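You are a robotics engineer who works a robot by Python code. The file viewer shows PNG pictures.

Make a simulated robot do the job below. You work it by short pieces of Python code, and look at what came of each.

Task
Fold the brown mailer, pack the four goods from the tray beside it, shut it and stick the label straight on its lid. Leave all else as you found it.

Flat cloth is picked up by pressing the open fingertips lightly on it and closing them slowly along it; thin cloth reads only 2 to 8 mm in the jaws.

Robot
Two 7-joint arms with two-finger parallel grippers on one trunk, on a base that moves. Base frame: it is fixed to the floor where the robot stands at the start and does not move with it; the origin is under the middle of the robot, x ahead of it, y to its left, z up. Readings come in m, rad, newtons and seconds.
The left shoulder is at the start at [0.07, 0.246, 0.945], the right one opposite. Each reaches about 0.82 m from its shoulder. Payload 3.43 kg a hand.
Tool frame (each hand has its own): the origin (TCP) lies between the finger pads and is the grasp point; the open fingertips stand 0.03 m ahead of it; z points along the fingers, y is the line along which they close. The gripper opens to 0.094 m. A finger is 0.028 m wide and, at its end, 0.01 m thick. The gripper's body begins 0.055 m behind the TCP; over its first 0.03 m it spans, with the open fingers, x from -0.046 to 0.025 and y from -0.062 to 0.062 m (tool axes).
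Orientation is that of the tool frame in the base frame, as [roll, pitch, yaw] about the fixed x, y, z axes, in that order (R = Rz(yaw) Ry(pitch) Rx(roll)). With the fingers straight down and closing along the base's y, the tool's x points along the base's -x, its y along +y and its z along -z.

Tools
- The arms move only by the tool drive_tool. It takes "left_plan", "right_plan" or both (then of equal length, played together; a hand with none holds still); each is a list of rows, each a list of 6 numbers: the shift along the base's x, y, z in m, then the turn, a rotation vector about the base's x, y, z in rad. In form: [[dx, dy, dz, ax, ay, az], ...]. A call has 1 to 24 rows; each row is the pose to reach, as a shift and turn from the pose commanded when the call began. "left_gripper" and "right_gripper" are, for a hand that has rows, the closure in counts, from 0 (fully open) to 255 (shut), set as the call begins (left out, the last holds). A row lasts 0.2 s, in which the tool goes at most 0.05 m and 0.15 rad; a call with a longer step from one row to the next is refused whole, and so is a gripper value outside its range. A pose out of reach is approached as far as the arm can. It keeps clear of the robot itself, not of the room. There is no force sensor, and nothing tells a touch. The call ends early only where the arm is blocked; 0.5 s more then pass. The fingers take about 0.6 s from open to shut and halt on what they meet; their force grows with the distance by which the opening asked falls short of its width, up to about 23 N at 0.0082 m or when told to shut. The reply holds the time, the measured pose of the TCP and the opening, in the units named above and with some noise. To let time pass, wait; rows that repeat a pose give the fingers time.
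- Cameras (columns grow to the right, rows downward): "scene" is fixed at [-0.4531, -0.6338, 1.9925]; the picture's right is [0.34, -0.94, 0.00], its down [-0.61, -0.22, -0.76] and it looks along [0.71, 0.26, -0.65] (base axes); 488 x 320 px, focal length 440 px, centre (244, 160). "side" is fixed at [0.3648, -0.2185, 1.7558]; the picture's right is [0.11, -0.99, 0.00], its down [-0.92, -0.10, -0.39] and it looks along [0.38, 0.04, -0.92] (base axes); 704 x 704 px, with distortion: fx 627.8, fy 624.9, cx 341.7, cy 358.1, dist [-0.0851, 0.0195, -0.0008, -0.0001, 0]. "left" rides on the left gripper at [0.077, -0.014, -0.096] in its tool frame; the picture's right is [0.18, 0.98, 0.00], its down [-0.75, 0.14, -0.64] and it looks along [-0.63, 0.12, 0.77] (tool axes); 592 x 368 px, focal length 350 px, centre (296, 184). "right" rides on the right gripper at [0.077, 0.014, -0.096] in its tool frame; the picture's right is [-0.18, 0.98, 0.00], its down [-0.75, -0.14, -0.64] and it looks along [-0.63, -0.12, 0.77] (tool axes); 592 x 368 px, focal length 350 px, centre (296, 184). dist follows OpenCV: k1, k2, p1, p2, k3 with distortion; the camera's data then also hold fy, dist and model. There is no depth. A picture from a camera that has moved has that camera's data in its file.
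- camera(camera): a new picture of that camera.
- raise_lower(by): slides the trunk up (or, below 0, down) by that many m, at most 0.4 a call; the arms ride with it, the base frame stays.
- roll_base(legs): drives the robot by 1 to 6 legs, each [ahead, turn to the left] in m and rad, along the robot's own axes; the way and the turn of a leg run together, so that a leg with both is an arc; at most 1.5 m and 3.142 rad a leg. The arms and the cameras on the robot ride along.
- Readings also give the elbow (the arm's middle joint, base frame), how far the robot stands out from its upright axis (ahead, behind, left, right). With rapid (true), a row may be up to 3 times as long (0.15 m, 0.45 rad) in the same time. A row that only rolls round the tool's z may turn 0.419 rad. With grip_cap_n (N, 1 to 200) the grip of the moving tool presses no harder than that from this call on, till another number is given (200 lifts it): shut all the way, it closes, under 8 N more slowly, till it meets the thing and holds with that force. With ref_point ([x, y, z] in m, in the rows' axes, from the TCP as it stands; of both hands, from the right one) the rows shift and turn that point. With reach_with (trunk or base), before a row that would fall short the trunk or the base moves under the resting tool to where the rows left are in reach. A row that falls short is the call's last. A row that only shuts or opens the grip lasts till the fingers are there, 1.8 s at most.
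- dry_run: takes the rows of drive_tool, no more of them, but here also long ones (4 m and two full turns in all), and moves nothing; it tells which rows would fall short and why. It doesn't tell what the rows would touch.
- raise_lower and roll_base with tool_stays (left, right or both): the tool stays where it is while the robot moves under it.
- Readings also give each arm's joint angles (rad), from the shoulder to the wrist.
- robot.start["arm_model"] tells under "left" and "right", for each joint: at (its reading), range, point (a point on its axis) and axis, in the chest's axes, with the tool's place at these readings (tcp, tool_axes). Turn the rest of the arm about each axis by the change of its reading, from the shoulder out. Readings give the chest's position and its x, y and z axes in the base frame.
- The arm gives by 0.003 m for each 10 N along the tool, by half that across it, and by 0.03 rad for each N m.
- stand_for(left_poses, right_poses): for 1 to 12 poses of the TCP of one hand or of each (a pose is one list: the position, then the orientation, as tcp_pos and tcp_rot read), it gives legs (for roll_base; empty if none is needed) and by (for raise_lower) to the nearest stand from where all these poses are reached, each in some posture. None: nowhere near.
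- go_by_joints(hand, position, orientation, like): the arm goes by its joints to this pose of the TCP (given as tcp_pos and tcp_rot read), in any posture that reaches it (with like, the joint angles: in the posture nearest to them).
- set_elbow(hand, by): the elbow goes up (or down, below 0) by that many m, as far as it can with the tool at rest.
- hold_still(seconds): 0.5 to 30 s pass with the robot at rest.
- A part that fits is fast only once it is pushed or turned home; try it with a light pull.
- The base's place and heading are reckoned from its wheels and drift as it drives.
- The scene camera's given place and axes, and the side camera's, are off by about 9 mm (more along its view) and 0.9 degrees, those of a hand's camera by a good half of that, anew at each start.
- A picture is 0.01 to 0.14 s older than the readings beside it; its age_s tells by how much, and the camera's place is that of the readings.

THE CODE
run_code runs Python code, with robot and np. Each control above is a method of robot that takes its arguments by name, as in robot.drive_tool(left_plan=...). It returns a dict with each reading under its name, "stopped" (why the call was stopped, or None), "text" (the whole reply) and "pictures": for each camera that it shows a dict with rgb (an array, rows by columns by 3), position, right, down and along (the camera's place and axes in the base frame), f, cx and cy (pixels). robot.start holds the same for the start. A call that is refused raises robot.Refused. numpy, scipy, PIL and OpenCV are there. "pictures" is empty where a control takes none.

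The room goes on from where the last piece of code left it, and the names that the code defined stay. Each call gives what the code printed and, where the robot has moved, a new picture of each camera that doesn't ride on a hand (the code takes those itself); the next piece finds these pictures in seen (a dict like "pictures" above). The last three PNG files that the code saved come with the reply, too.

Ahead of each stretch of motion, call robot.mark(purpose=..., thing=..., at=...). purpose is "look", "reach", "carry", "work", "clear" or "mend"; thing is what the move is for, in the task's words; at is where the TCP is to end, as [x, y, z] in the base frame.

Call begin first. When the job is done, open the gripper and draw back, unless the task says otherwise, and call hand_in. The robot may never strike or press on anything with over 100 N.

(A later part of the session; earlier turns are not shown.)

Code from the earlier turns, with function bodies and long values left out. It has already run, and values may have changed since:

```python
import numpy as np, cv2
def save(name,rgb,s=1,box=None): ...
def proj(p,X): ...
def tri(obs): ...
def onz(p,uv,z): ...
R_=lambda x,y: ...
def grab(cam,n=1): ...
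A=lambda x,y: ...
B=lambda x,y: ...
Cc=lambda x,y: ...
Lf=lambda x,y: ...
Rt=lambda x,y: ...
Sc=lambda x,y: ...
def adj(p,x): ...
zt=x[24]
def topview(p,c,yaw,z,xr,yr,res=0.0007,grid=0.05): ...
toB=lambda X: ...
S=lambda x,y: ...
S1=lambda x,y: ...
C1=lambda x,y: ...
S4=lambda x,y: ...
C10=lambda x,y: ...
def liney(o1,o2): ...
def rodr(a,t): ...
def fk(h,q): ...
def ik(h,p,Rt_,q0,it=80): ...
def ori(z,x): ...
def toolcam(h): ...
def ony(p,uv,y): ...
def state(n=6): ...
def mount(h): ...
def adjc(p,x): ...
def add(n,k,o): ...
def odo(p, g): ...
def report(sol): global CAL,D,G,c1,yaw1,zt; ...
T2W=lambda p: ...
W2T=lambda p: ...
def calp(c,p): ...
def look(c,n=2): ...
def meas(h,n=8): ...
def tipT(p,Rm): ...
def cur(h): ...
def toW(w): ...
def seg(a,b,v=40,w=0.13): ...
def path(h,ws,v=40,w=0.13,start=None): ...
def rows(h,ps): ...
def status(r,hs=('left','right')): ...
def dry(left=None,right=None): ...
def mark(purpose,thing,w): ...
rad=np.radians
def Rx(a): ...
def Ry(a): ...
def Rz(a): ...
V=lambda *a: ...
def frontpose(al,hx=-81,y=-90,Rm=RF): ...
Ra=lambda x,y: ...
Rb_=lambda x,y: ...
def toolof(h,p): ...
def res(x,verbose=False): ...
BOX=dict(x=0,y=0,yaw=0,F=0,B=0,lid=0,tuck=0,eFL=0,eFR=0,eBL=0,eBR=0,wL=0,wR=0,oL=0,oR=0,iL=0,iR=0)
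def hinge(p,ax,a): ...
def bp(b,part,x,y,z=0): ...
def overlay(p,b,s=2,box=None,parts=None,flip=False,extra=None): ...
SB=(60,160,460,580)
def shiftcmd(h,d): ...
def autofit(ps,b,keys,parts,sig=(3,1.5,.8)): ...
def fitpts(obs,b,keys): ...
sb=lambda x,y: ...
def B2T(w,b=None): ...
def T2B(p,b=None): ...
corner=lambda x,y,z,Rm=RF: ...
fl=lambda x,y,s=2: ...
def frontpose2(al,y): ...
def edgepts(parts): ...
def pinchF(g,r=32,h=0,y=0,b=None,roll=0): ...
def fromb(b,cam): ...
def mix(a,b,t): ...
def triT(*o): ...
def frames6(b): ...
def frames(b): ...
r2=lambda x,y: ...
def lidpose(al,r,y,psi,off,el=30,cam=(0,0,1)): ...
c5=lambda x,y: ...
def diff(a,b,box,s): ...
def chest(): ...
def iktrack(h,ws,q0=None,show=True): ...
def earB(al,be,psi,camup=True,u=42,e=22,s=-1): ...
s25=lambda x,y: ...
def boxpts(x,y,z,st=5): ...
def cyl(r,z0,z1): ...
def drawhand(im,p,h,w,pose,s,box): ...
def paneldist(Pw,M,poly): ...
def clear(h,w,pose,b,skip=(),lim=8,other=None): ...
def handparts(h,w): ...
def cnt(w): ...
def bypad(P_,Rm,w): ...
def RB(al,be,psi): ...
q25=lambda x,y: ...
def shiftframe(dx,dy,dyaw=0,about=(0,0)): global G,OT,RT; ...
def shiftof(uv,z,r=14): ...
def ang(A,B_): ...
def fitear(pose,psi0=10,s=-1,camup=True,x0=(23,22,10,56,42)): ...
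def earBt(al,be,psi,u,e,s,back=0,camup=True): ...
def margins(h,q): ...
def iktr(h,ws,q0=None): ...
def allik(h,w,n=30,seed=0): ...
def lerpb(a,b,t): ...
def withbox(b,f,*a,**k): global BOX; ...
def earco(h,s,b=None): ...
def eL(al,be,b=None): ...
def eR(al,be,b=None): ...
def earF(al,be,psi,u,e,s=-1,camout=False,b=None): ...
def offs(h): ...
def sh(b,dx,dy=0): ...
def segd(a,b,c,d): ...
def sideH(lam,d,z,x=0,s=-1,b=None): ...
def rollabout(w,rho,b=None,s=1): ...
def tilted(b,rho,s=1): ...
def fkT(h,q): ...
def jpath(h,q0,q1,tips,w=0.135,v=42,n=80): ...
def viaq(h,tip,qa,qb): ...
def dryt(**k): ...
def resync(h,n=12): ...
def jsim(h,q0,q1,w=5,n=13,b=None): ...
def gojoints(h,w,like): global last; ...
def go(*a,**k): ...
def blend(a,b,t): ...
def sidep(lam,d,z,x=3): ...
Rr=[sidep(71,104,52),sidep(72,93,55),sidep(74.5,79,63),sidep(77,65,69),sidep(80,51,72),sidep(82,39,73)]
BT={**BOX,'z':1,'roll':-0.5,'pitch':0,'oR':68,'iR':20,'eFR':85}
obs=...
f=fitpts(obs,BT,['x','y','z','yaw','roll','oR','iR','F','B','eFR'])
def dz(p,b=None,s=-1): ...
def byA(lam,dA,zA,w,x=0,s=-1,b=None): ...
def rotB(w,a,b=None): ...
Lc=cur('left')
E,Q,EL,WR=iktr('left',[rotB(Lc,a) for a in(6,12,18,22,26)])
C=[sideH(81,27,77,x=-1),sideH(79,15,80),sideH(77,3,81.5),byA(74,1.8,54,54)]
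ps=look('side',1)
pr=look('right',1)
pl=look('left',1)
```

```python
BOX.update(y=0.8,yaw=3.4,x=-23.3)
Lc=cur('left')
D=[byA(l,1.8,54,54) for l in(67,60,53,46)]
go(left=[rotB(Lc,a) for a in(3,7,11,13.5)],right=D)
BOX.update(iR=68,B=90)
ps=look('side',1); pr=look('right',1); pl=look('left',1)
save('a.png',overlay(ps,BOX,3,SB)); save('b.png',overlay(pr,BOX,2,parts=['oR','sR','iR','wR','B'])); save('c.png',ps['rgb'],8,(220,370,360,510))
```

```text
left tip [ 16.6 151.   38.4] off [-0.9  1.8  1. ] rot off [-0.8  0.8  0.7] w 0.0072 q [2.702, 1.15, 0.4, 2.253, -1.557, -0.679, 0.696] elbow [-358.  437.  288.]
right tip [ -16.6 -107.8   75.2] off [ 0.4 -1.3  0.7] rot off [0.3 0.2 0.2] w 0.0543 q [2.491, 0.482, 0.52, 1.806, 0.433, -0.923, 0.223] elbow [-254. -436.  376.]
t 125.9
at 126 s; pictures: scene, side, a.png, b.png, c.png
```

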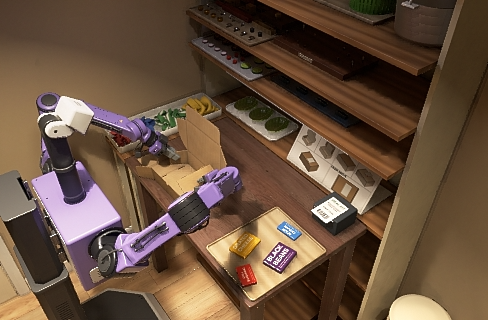

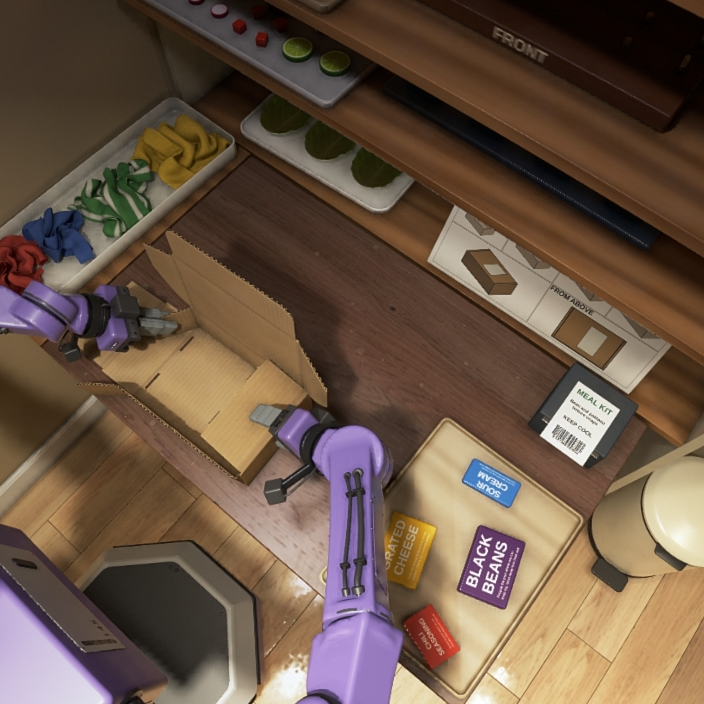

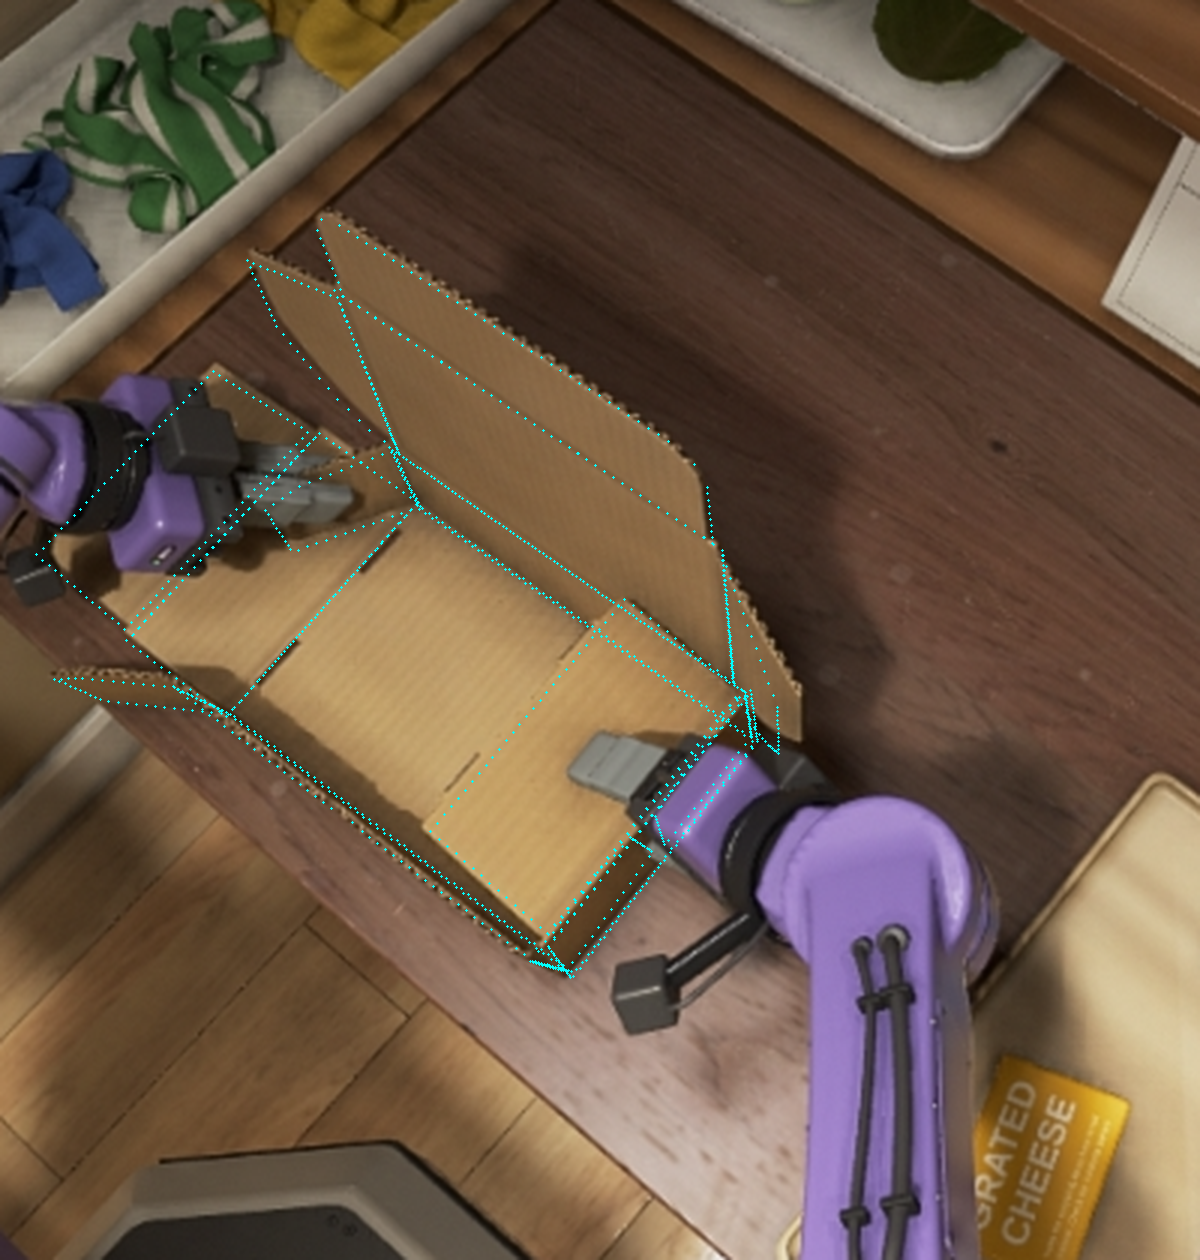

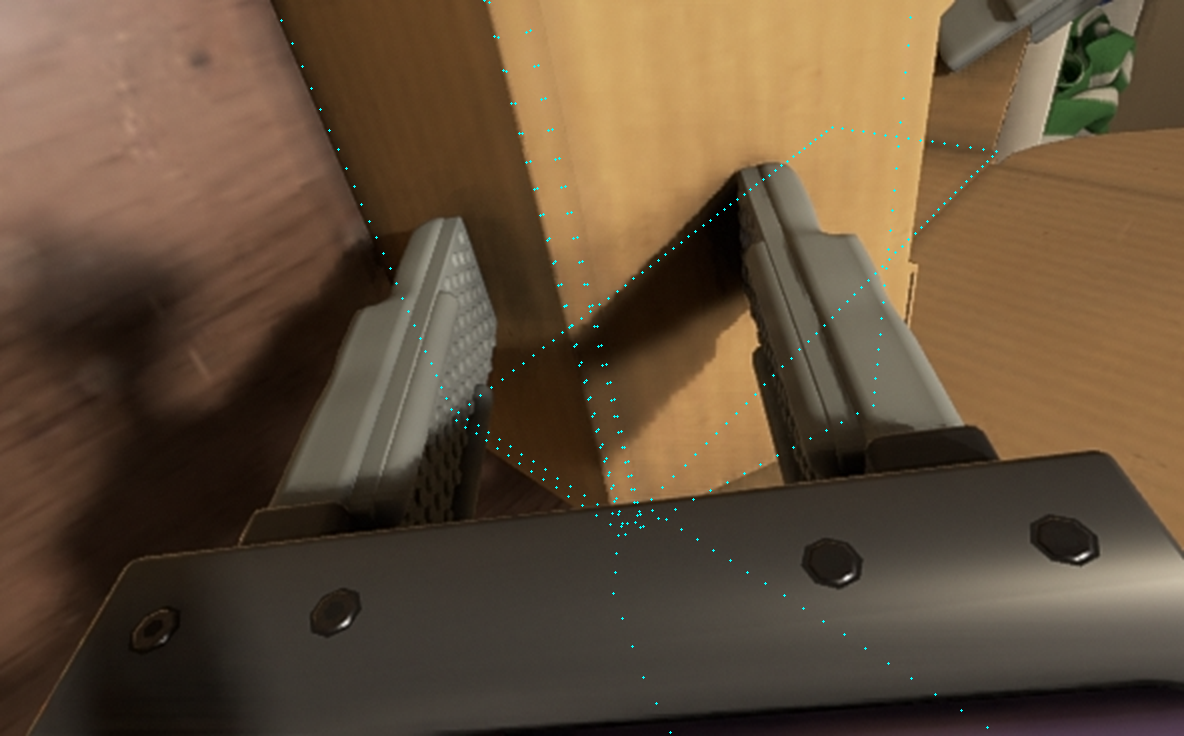

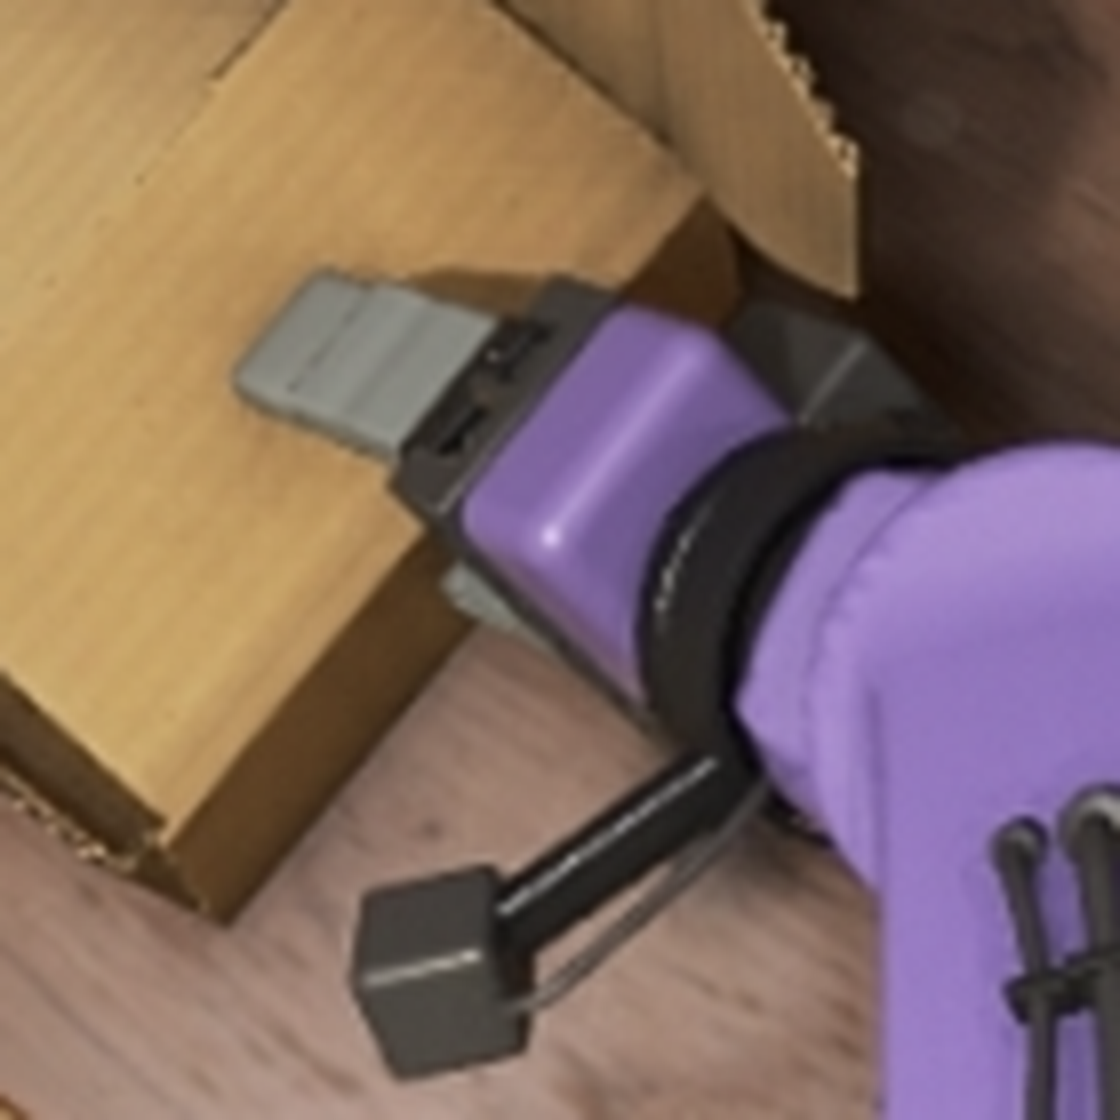

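```python
Lc=cur('left')
E_=[byA(38,1.8,54,54),byA(30,1.8,54,54),byA(22,1.8,53.5,54),byA(14.5,2,52,54),byA(7.5,3,50,54)]
mark('work','mailer: roll right side wall in',sideH(0,-3,22))
go(left=[Lc],right=E_)
BOX.update(iR=114)
ps=look('side',1); pr=look('right',1); pl=look('left',1)
save('a.png',overlay(ps,BOX,3,SB)); save('b.png',overlay(pr,BOX,2,parts=['oR','sR','iR','wR','B','F'])); save('c.png',pl['rgb'],2)
```

```text
left tip [ 17.1 151.5  37.4] off [-0.5  2.3  0. ] rot off [-0.7 -0.1  0.5] w 0.007 q [2.7, 1.161, 0.398, 2.262, -1.592, -0.672, 0.703] elbow [-360.  437.  284.]
right tip [-16.8 -99.2  54.7] off [0.6 0.  1. ] rot off [ 0.3 -0.3  0.2] w 0.0543 q [2.658, -0.105, 0.436, 1.649, 0.318, -1.122, 0.674] elbow [-278. -274.  421.]
t 127.5
at 128 s; pictures: scene, side, a.png, b.png, c.png
```

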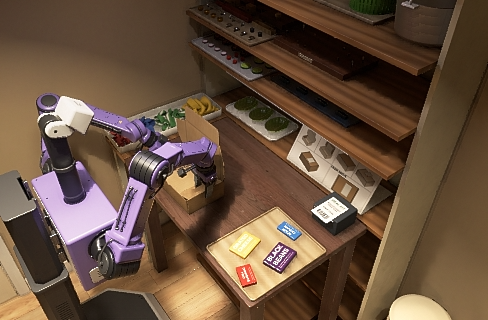

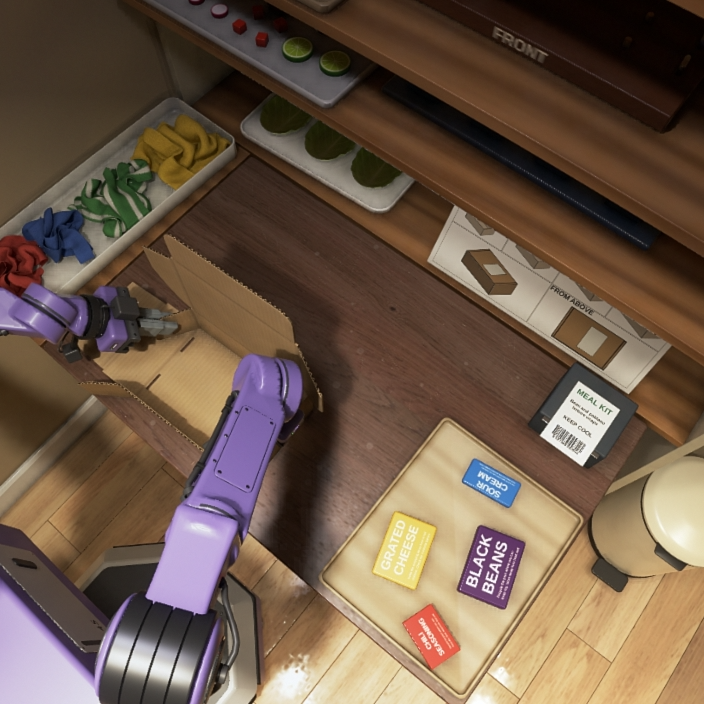

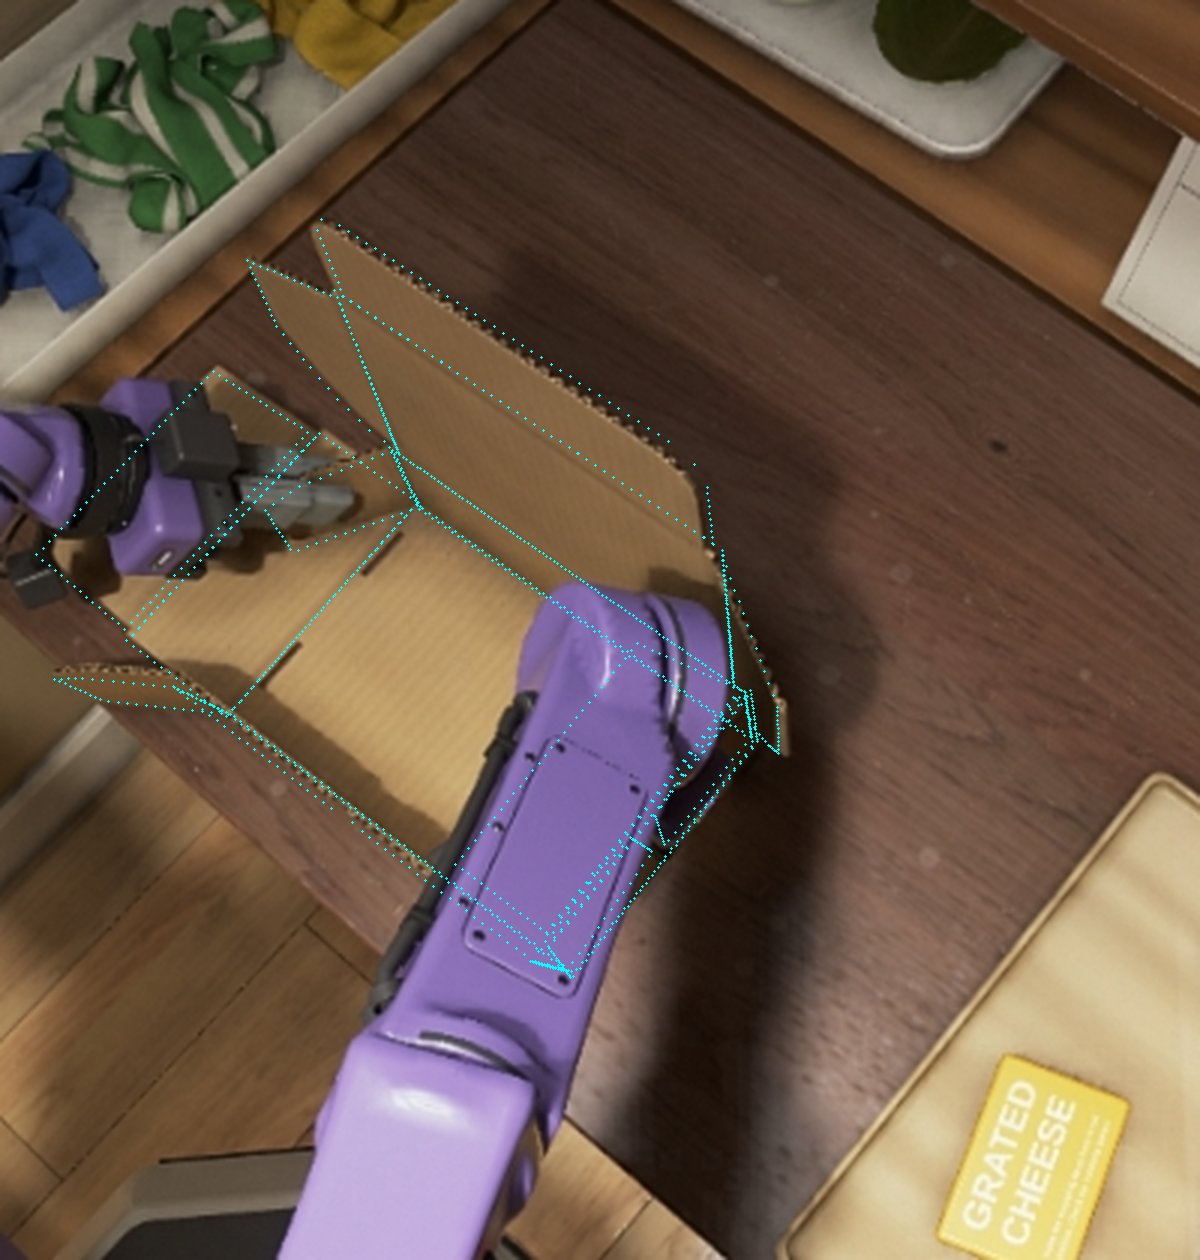

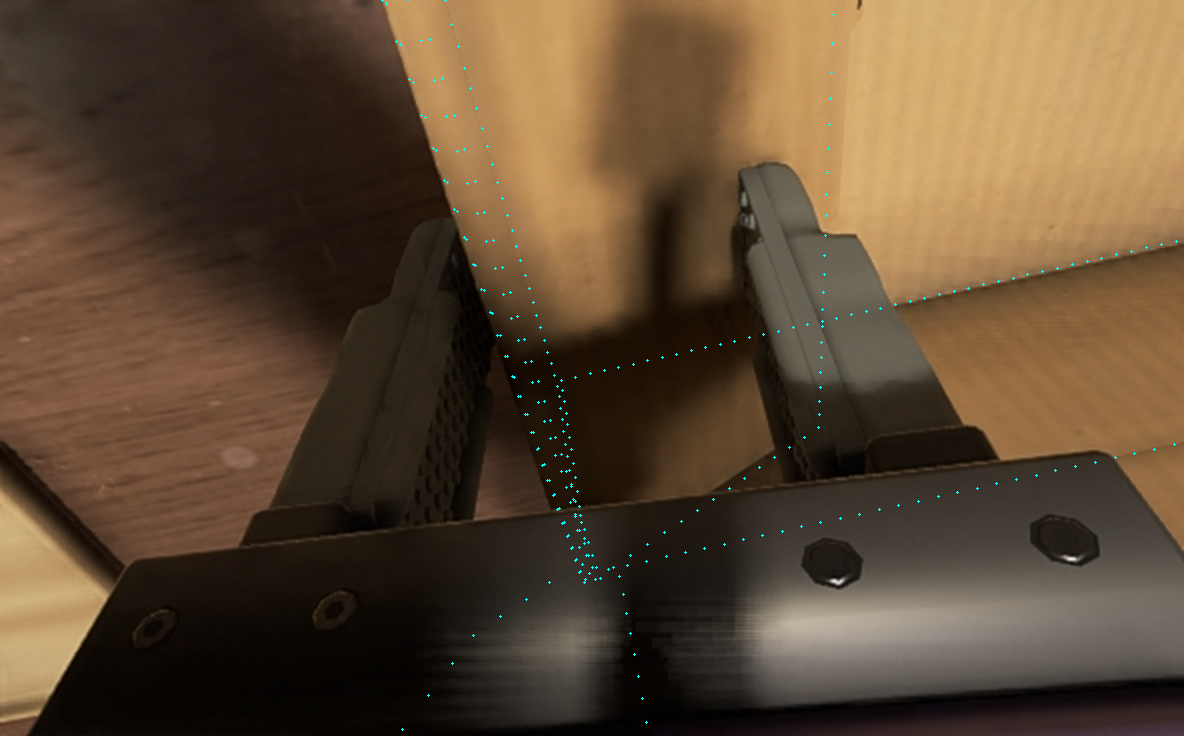

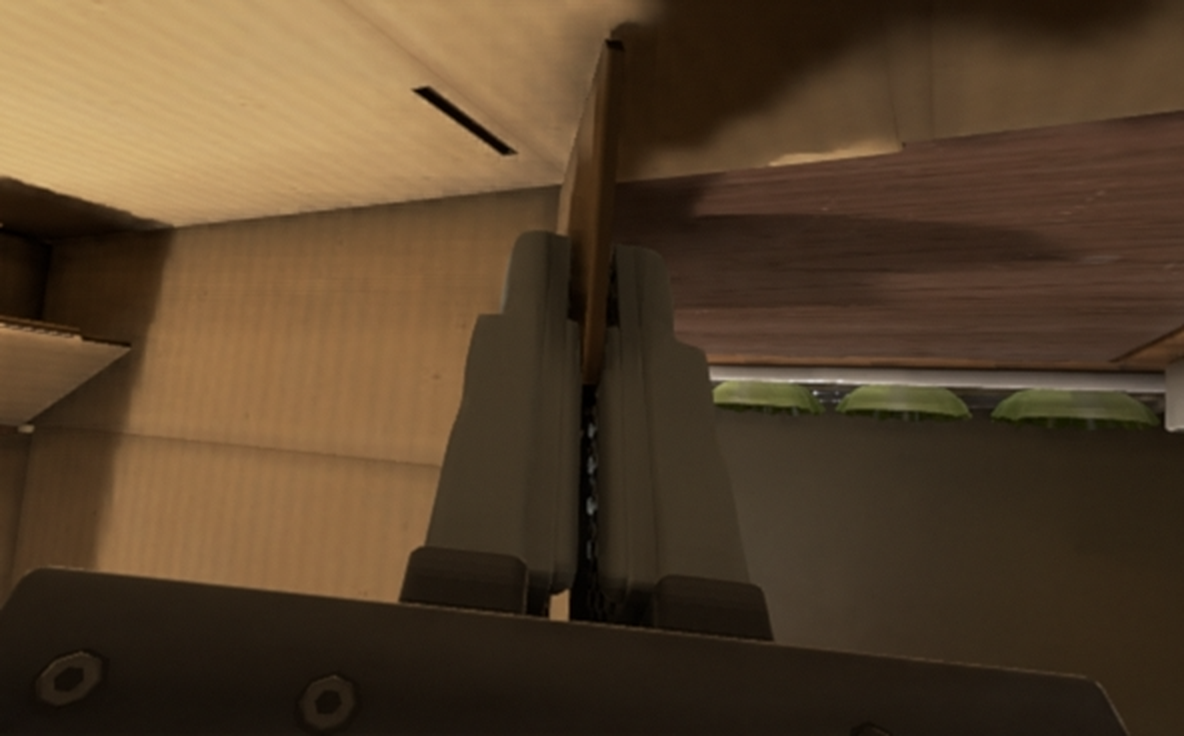

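```python
Lc=cur('left')
E_=[byA(2.5,10,47,54),byA(0,18,40,54),byA(0,25.5,31,54)]
go(left=[Lc],right=E_)
BOX.update(iR=151)
ps=look('side',1); pr=look('right',1); pl=look('left',1)
save('a.png',overlay(ps,BOX,3,SB)); save('b.png',overlay(pr,BOX,2,parts=['oR','sR','iR','wR','B','F'])); save('c.png',pl['rgb'],2)
```

```text
left tip [ 17.4 150.1  37.1] off [-0.1  0.9 -0.2] rot off [-0.4  0.1  0.2] w 0.007 q [2.702, 1.159, 0.4, 2.262, -1.58, -0.674, 0.693] elbow [-360.  437.  284.]
right tip [ -15.9 -119.5   31.4] off [0.1 2.  0.4] rot off [ 0.3  0.1 -0. ] w 0.0542 q [2.63, -0.14, 0.433, 1.653, 0.201, -1.136, 0.759] elbow [-273. -265.  419.]
t 128.7
at 129 s; pictures: scene, side, a.png, b.png, c.png
```

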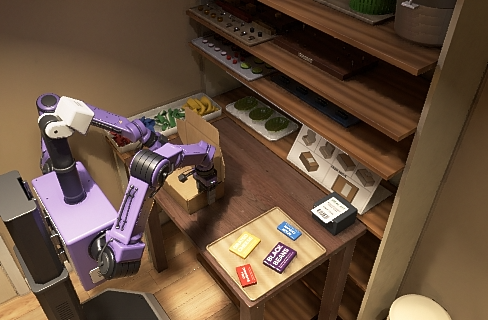

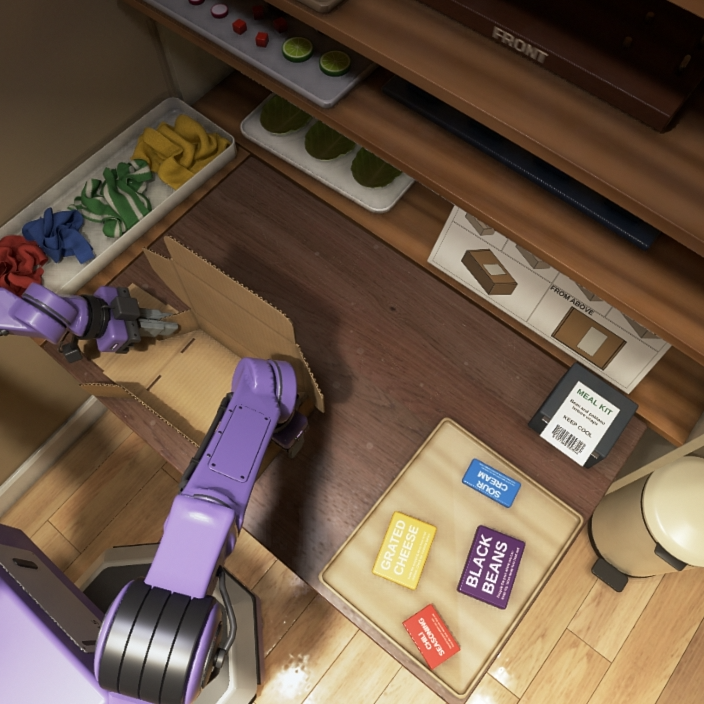

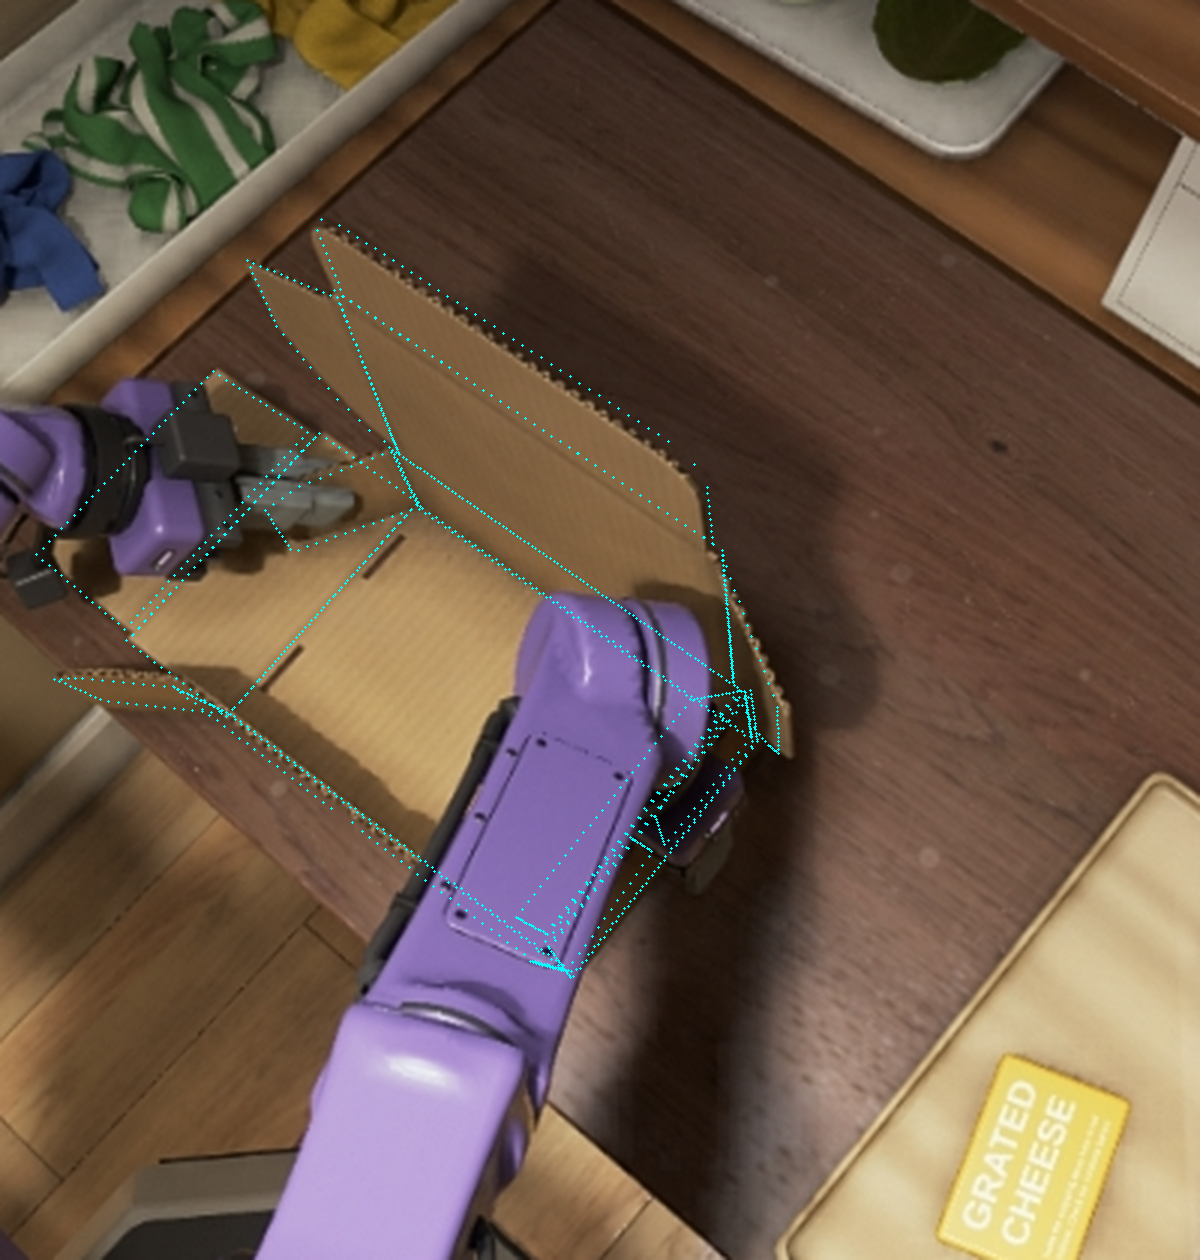

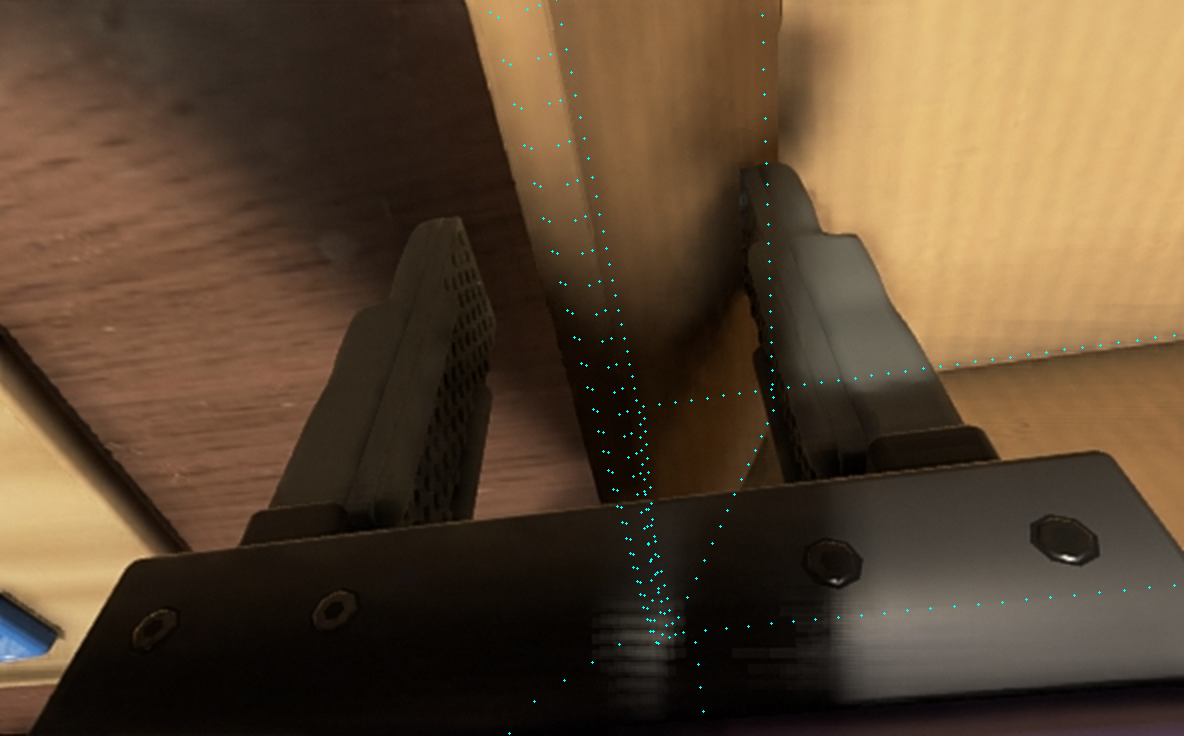

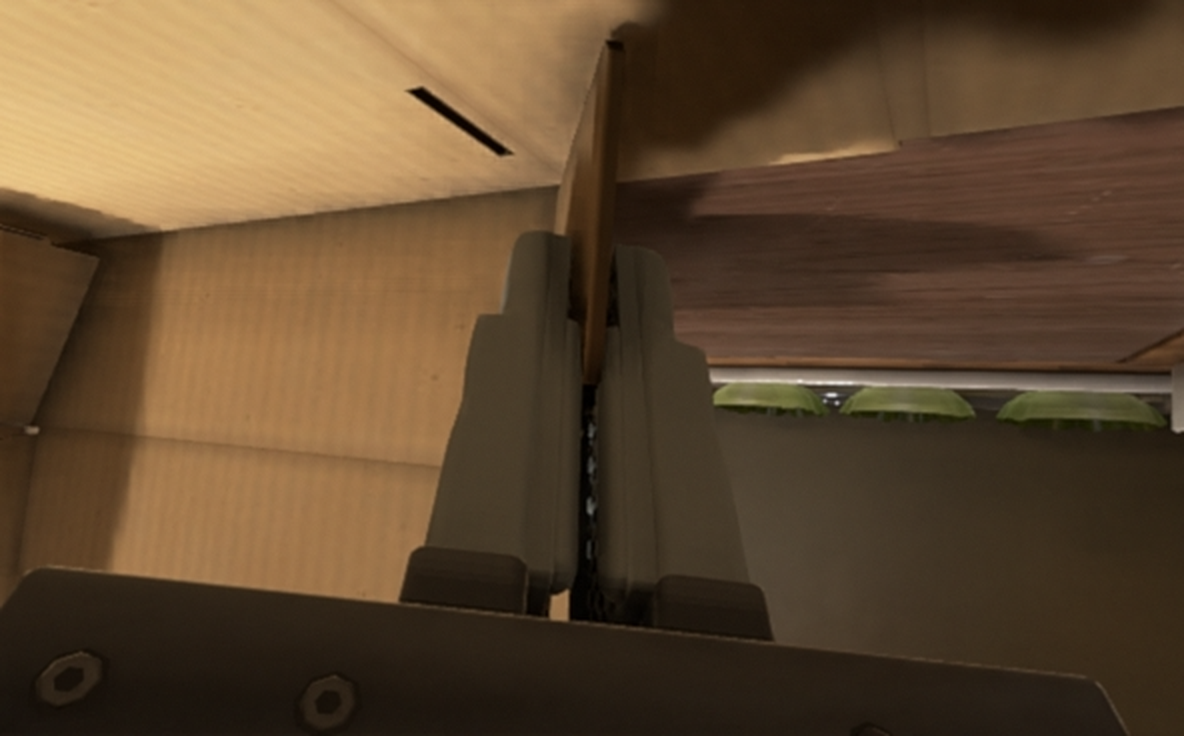

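```python
Lc=cur('left')
go(left=[Lc],right=[sideH(0,-2.3,25),sideH(0,-2,16)],rg=cnt(28))
pl0=look('left',1)
go(left=[Lc],right=[sideH(0,-2,12)]*3,rg=255)
BOX.update(iR=180)
ps=look('side',1); pr=look('right',1); pl=look('left',1)
save('a.png',overlay(ps,BOX,3,SB)); save('b.png',pr['rgb'],2); save('c.png',np.concatenate([pl0['rgb'][70:250,0:110],pl['rgb'][70:250,0:110]],1),5)
```

```text
left tip [ 14.8 149.2  38. ] off [-2.7 -0.1  0.7] rot off [-0.5  0.2 -0.2] w 0.0071 q [2.7, 1.155, 0.401, 2.26, -1.569, -0.672, 0.681] elbow [-360.  438.  284.]
right tip [ -17.  -118.6   19.5] off [-1.   3.9  3.5] rot off [ 0.7 -0.2  0.2] w 0.0296 q [2.609, -0.147, 0.428, 1.662, 0.187, -1.093, 0.744] elbow [-268. -258.  413.]
t 129.6
left tip [ 14.7 148.9  38. ] off [-2.9 -0.4  0.7] rot off [-0.5  0.2 -0.2] w 0.0071 q [2.697, 1.154, 0.401, 2.258, -1.571, -0.67, 0.682] elbow [-360.  438.  284.]
right tip [ -16.1 -119.    19. ] off [-0.1  3.5  7. ] rot off [ 1.9 -0.3  0.3] w 0.0235 q [2.608, -0.129, 0.428, 1.674, 0.183, -1.07, 0.726] elbow [-268. -268.  416.]
t 130.3
at 131 s; pictures: scene, side, a.png, b.png, c.png
```

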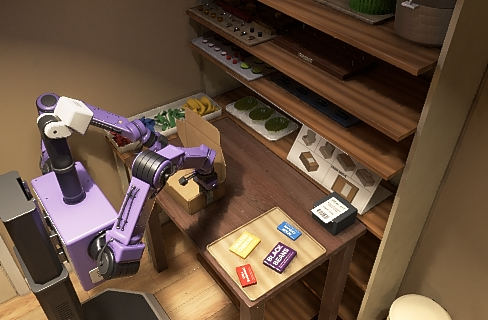

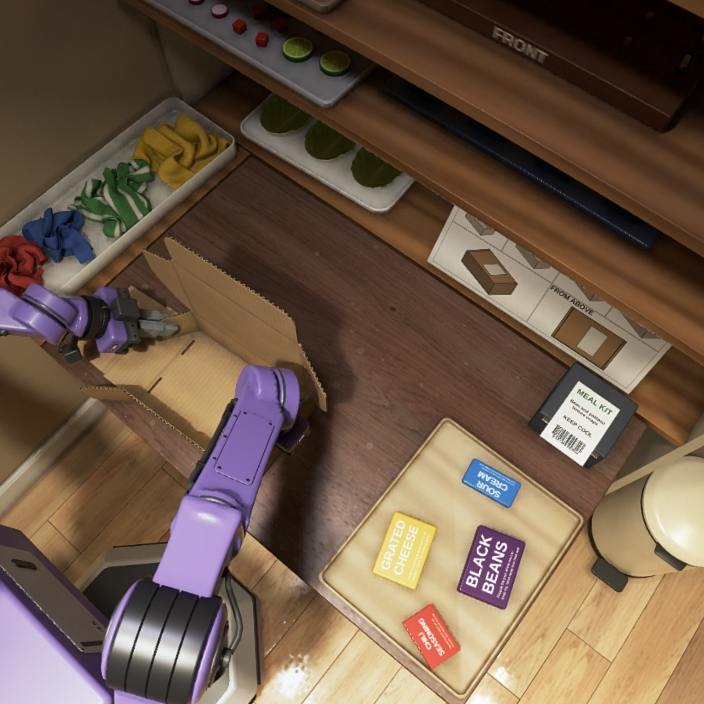

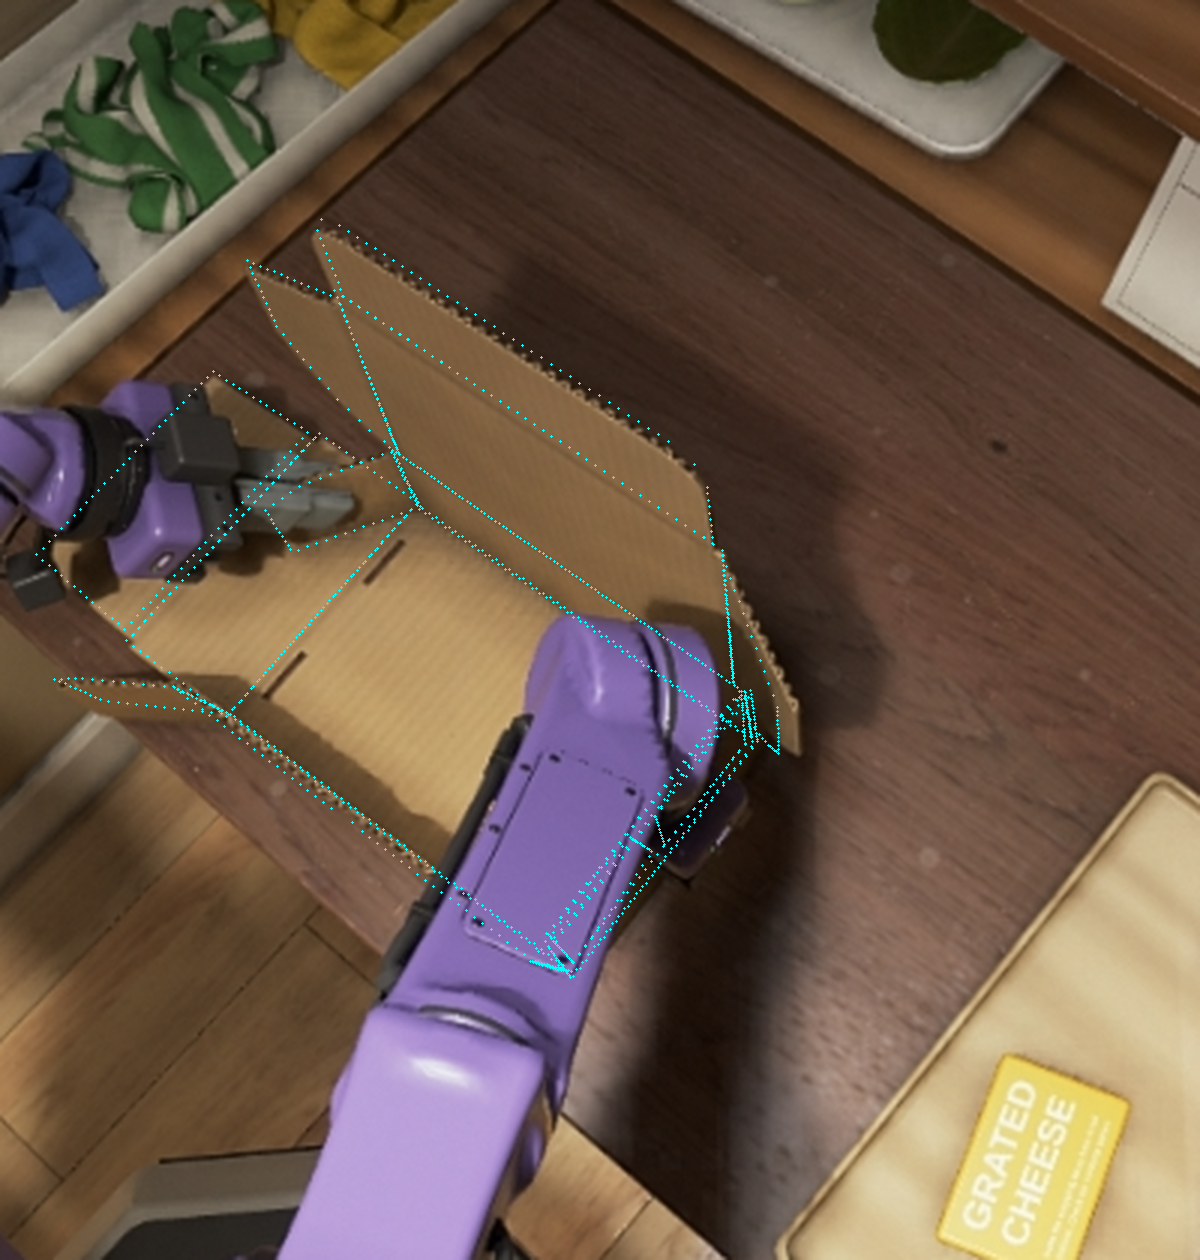

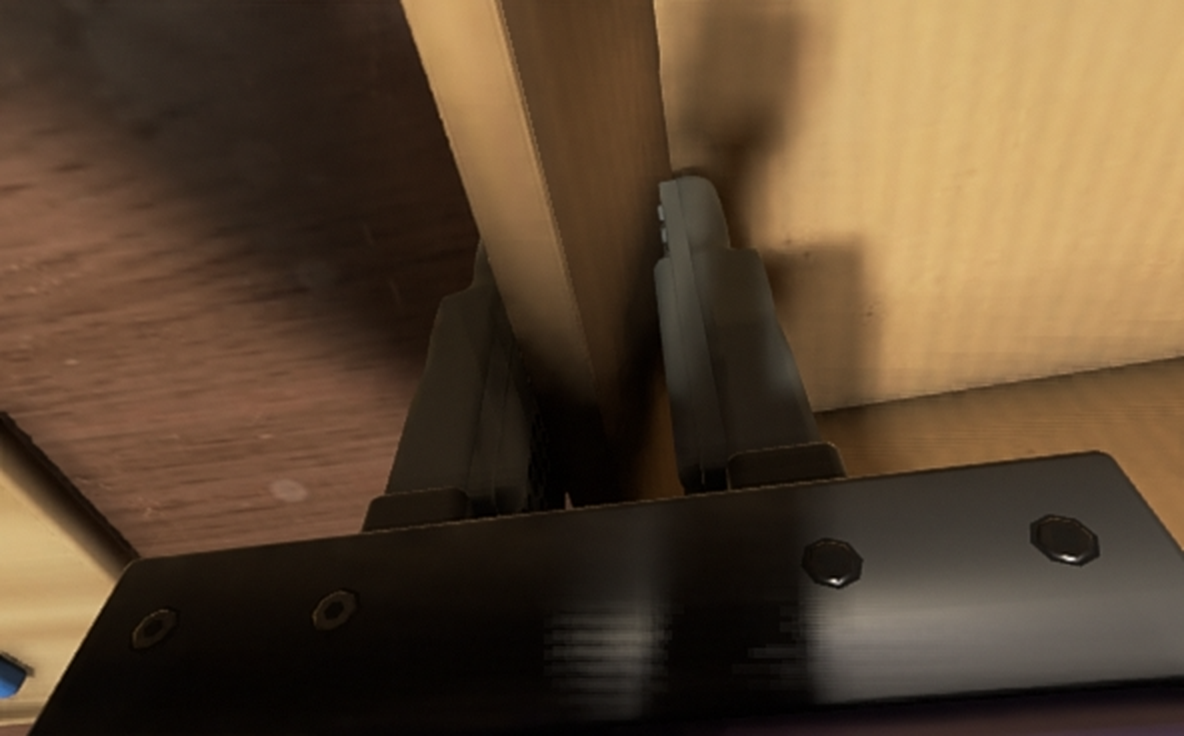

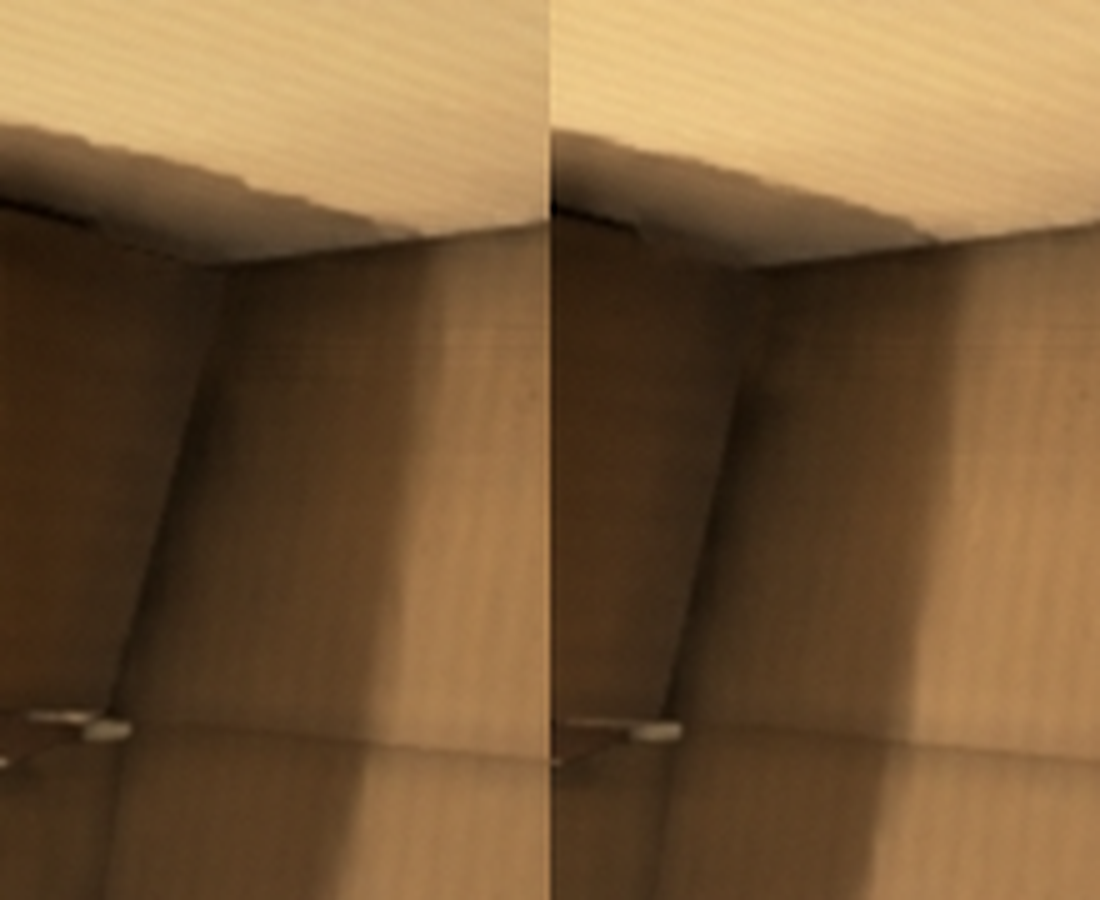

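```python
obs=[(ps,sb(366,581),'base',(27,119.7)),(ps,sb(403,541),'base',(60,119.7)),(ps,sb(265,696),'base',(-60,119.7)),(ps,sb(303,654),'base',(-27,119.7)),(pr,r2(1183,356),'base',(79.8,20)),]
f=fitpts(obs[:4]+[(ps,sb(720,556),'lid',(319,-115.5)),(ps,sb(330,299),'lid',(319,115.5))],{**BOX,'lid':0},['x','y','yaw','B']);print(f)
BT={**BOX,**f}
def raydz(p,uv,x=None,z=None,b=None):
    b=b or BOX;o=T2B(W2T(p['position']),b);q=T2B(W2T(onz(p,uv,zt-0.3 if False else T2W([0,0,0])[2])),b);d=q-o
    t=(x-o[0])/d[0] if x is not None else (z-o[2])/d[2];r=o+t*d;return V(r[0],-r[1]-125.5,r[2]).round(1)
print('hand',dz(tipT(*meas('right',8)[:2])[0],BT))
for nm,uv,z in(('outer top',(402,0),79),('outer top',(487,258),79),('inner top',(500,0),80),('inner top',(590,370),80),('bottom',(655,0),0),('bottom',(668,170),0),('back hinge',(820,411),0),('back hinge',(1183,356),0)): print(nm,raydz(pr,r2(*uv),z=z,b=BT))
save('b.png',np.clip(pr['rgb'].astype(float)**0.6*9,0,255).astype(np.uint8),4,(170,0,460,270))
save('c.png',np.clip(pl['rgb'].astype(float)**0.6*10,0,255).astype(np.uint8),9,(0,95,90,235))
```

```text
res [-0.5  0.1 -0.5 -0.6 -0.2  0.1 -0.  -0.6  0.7  0.3  0.1  0.5]
{'x': -23.1, 'y': -1.93, 'yaw': 4.04, 'B': 89.46}
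hand [ 1.3 -8.6 19.1]
outer top [-64.5   1.3  79. ]
outer top [-36.8   1.5  79. ]
inner top [-62.9  -7.5  80. ]
inner top [-18.3  -7.   80. ]
bottom [-40.6 -26.4   0. ]
bottom [ -5.3 -24.6   0. ]
back hinge [ 80.4 -60.2   0. ]
back hinge [  80.8 -162.4    0. ]
at 131 s; pictures: b.png, c.png
```

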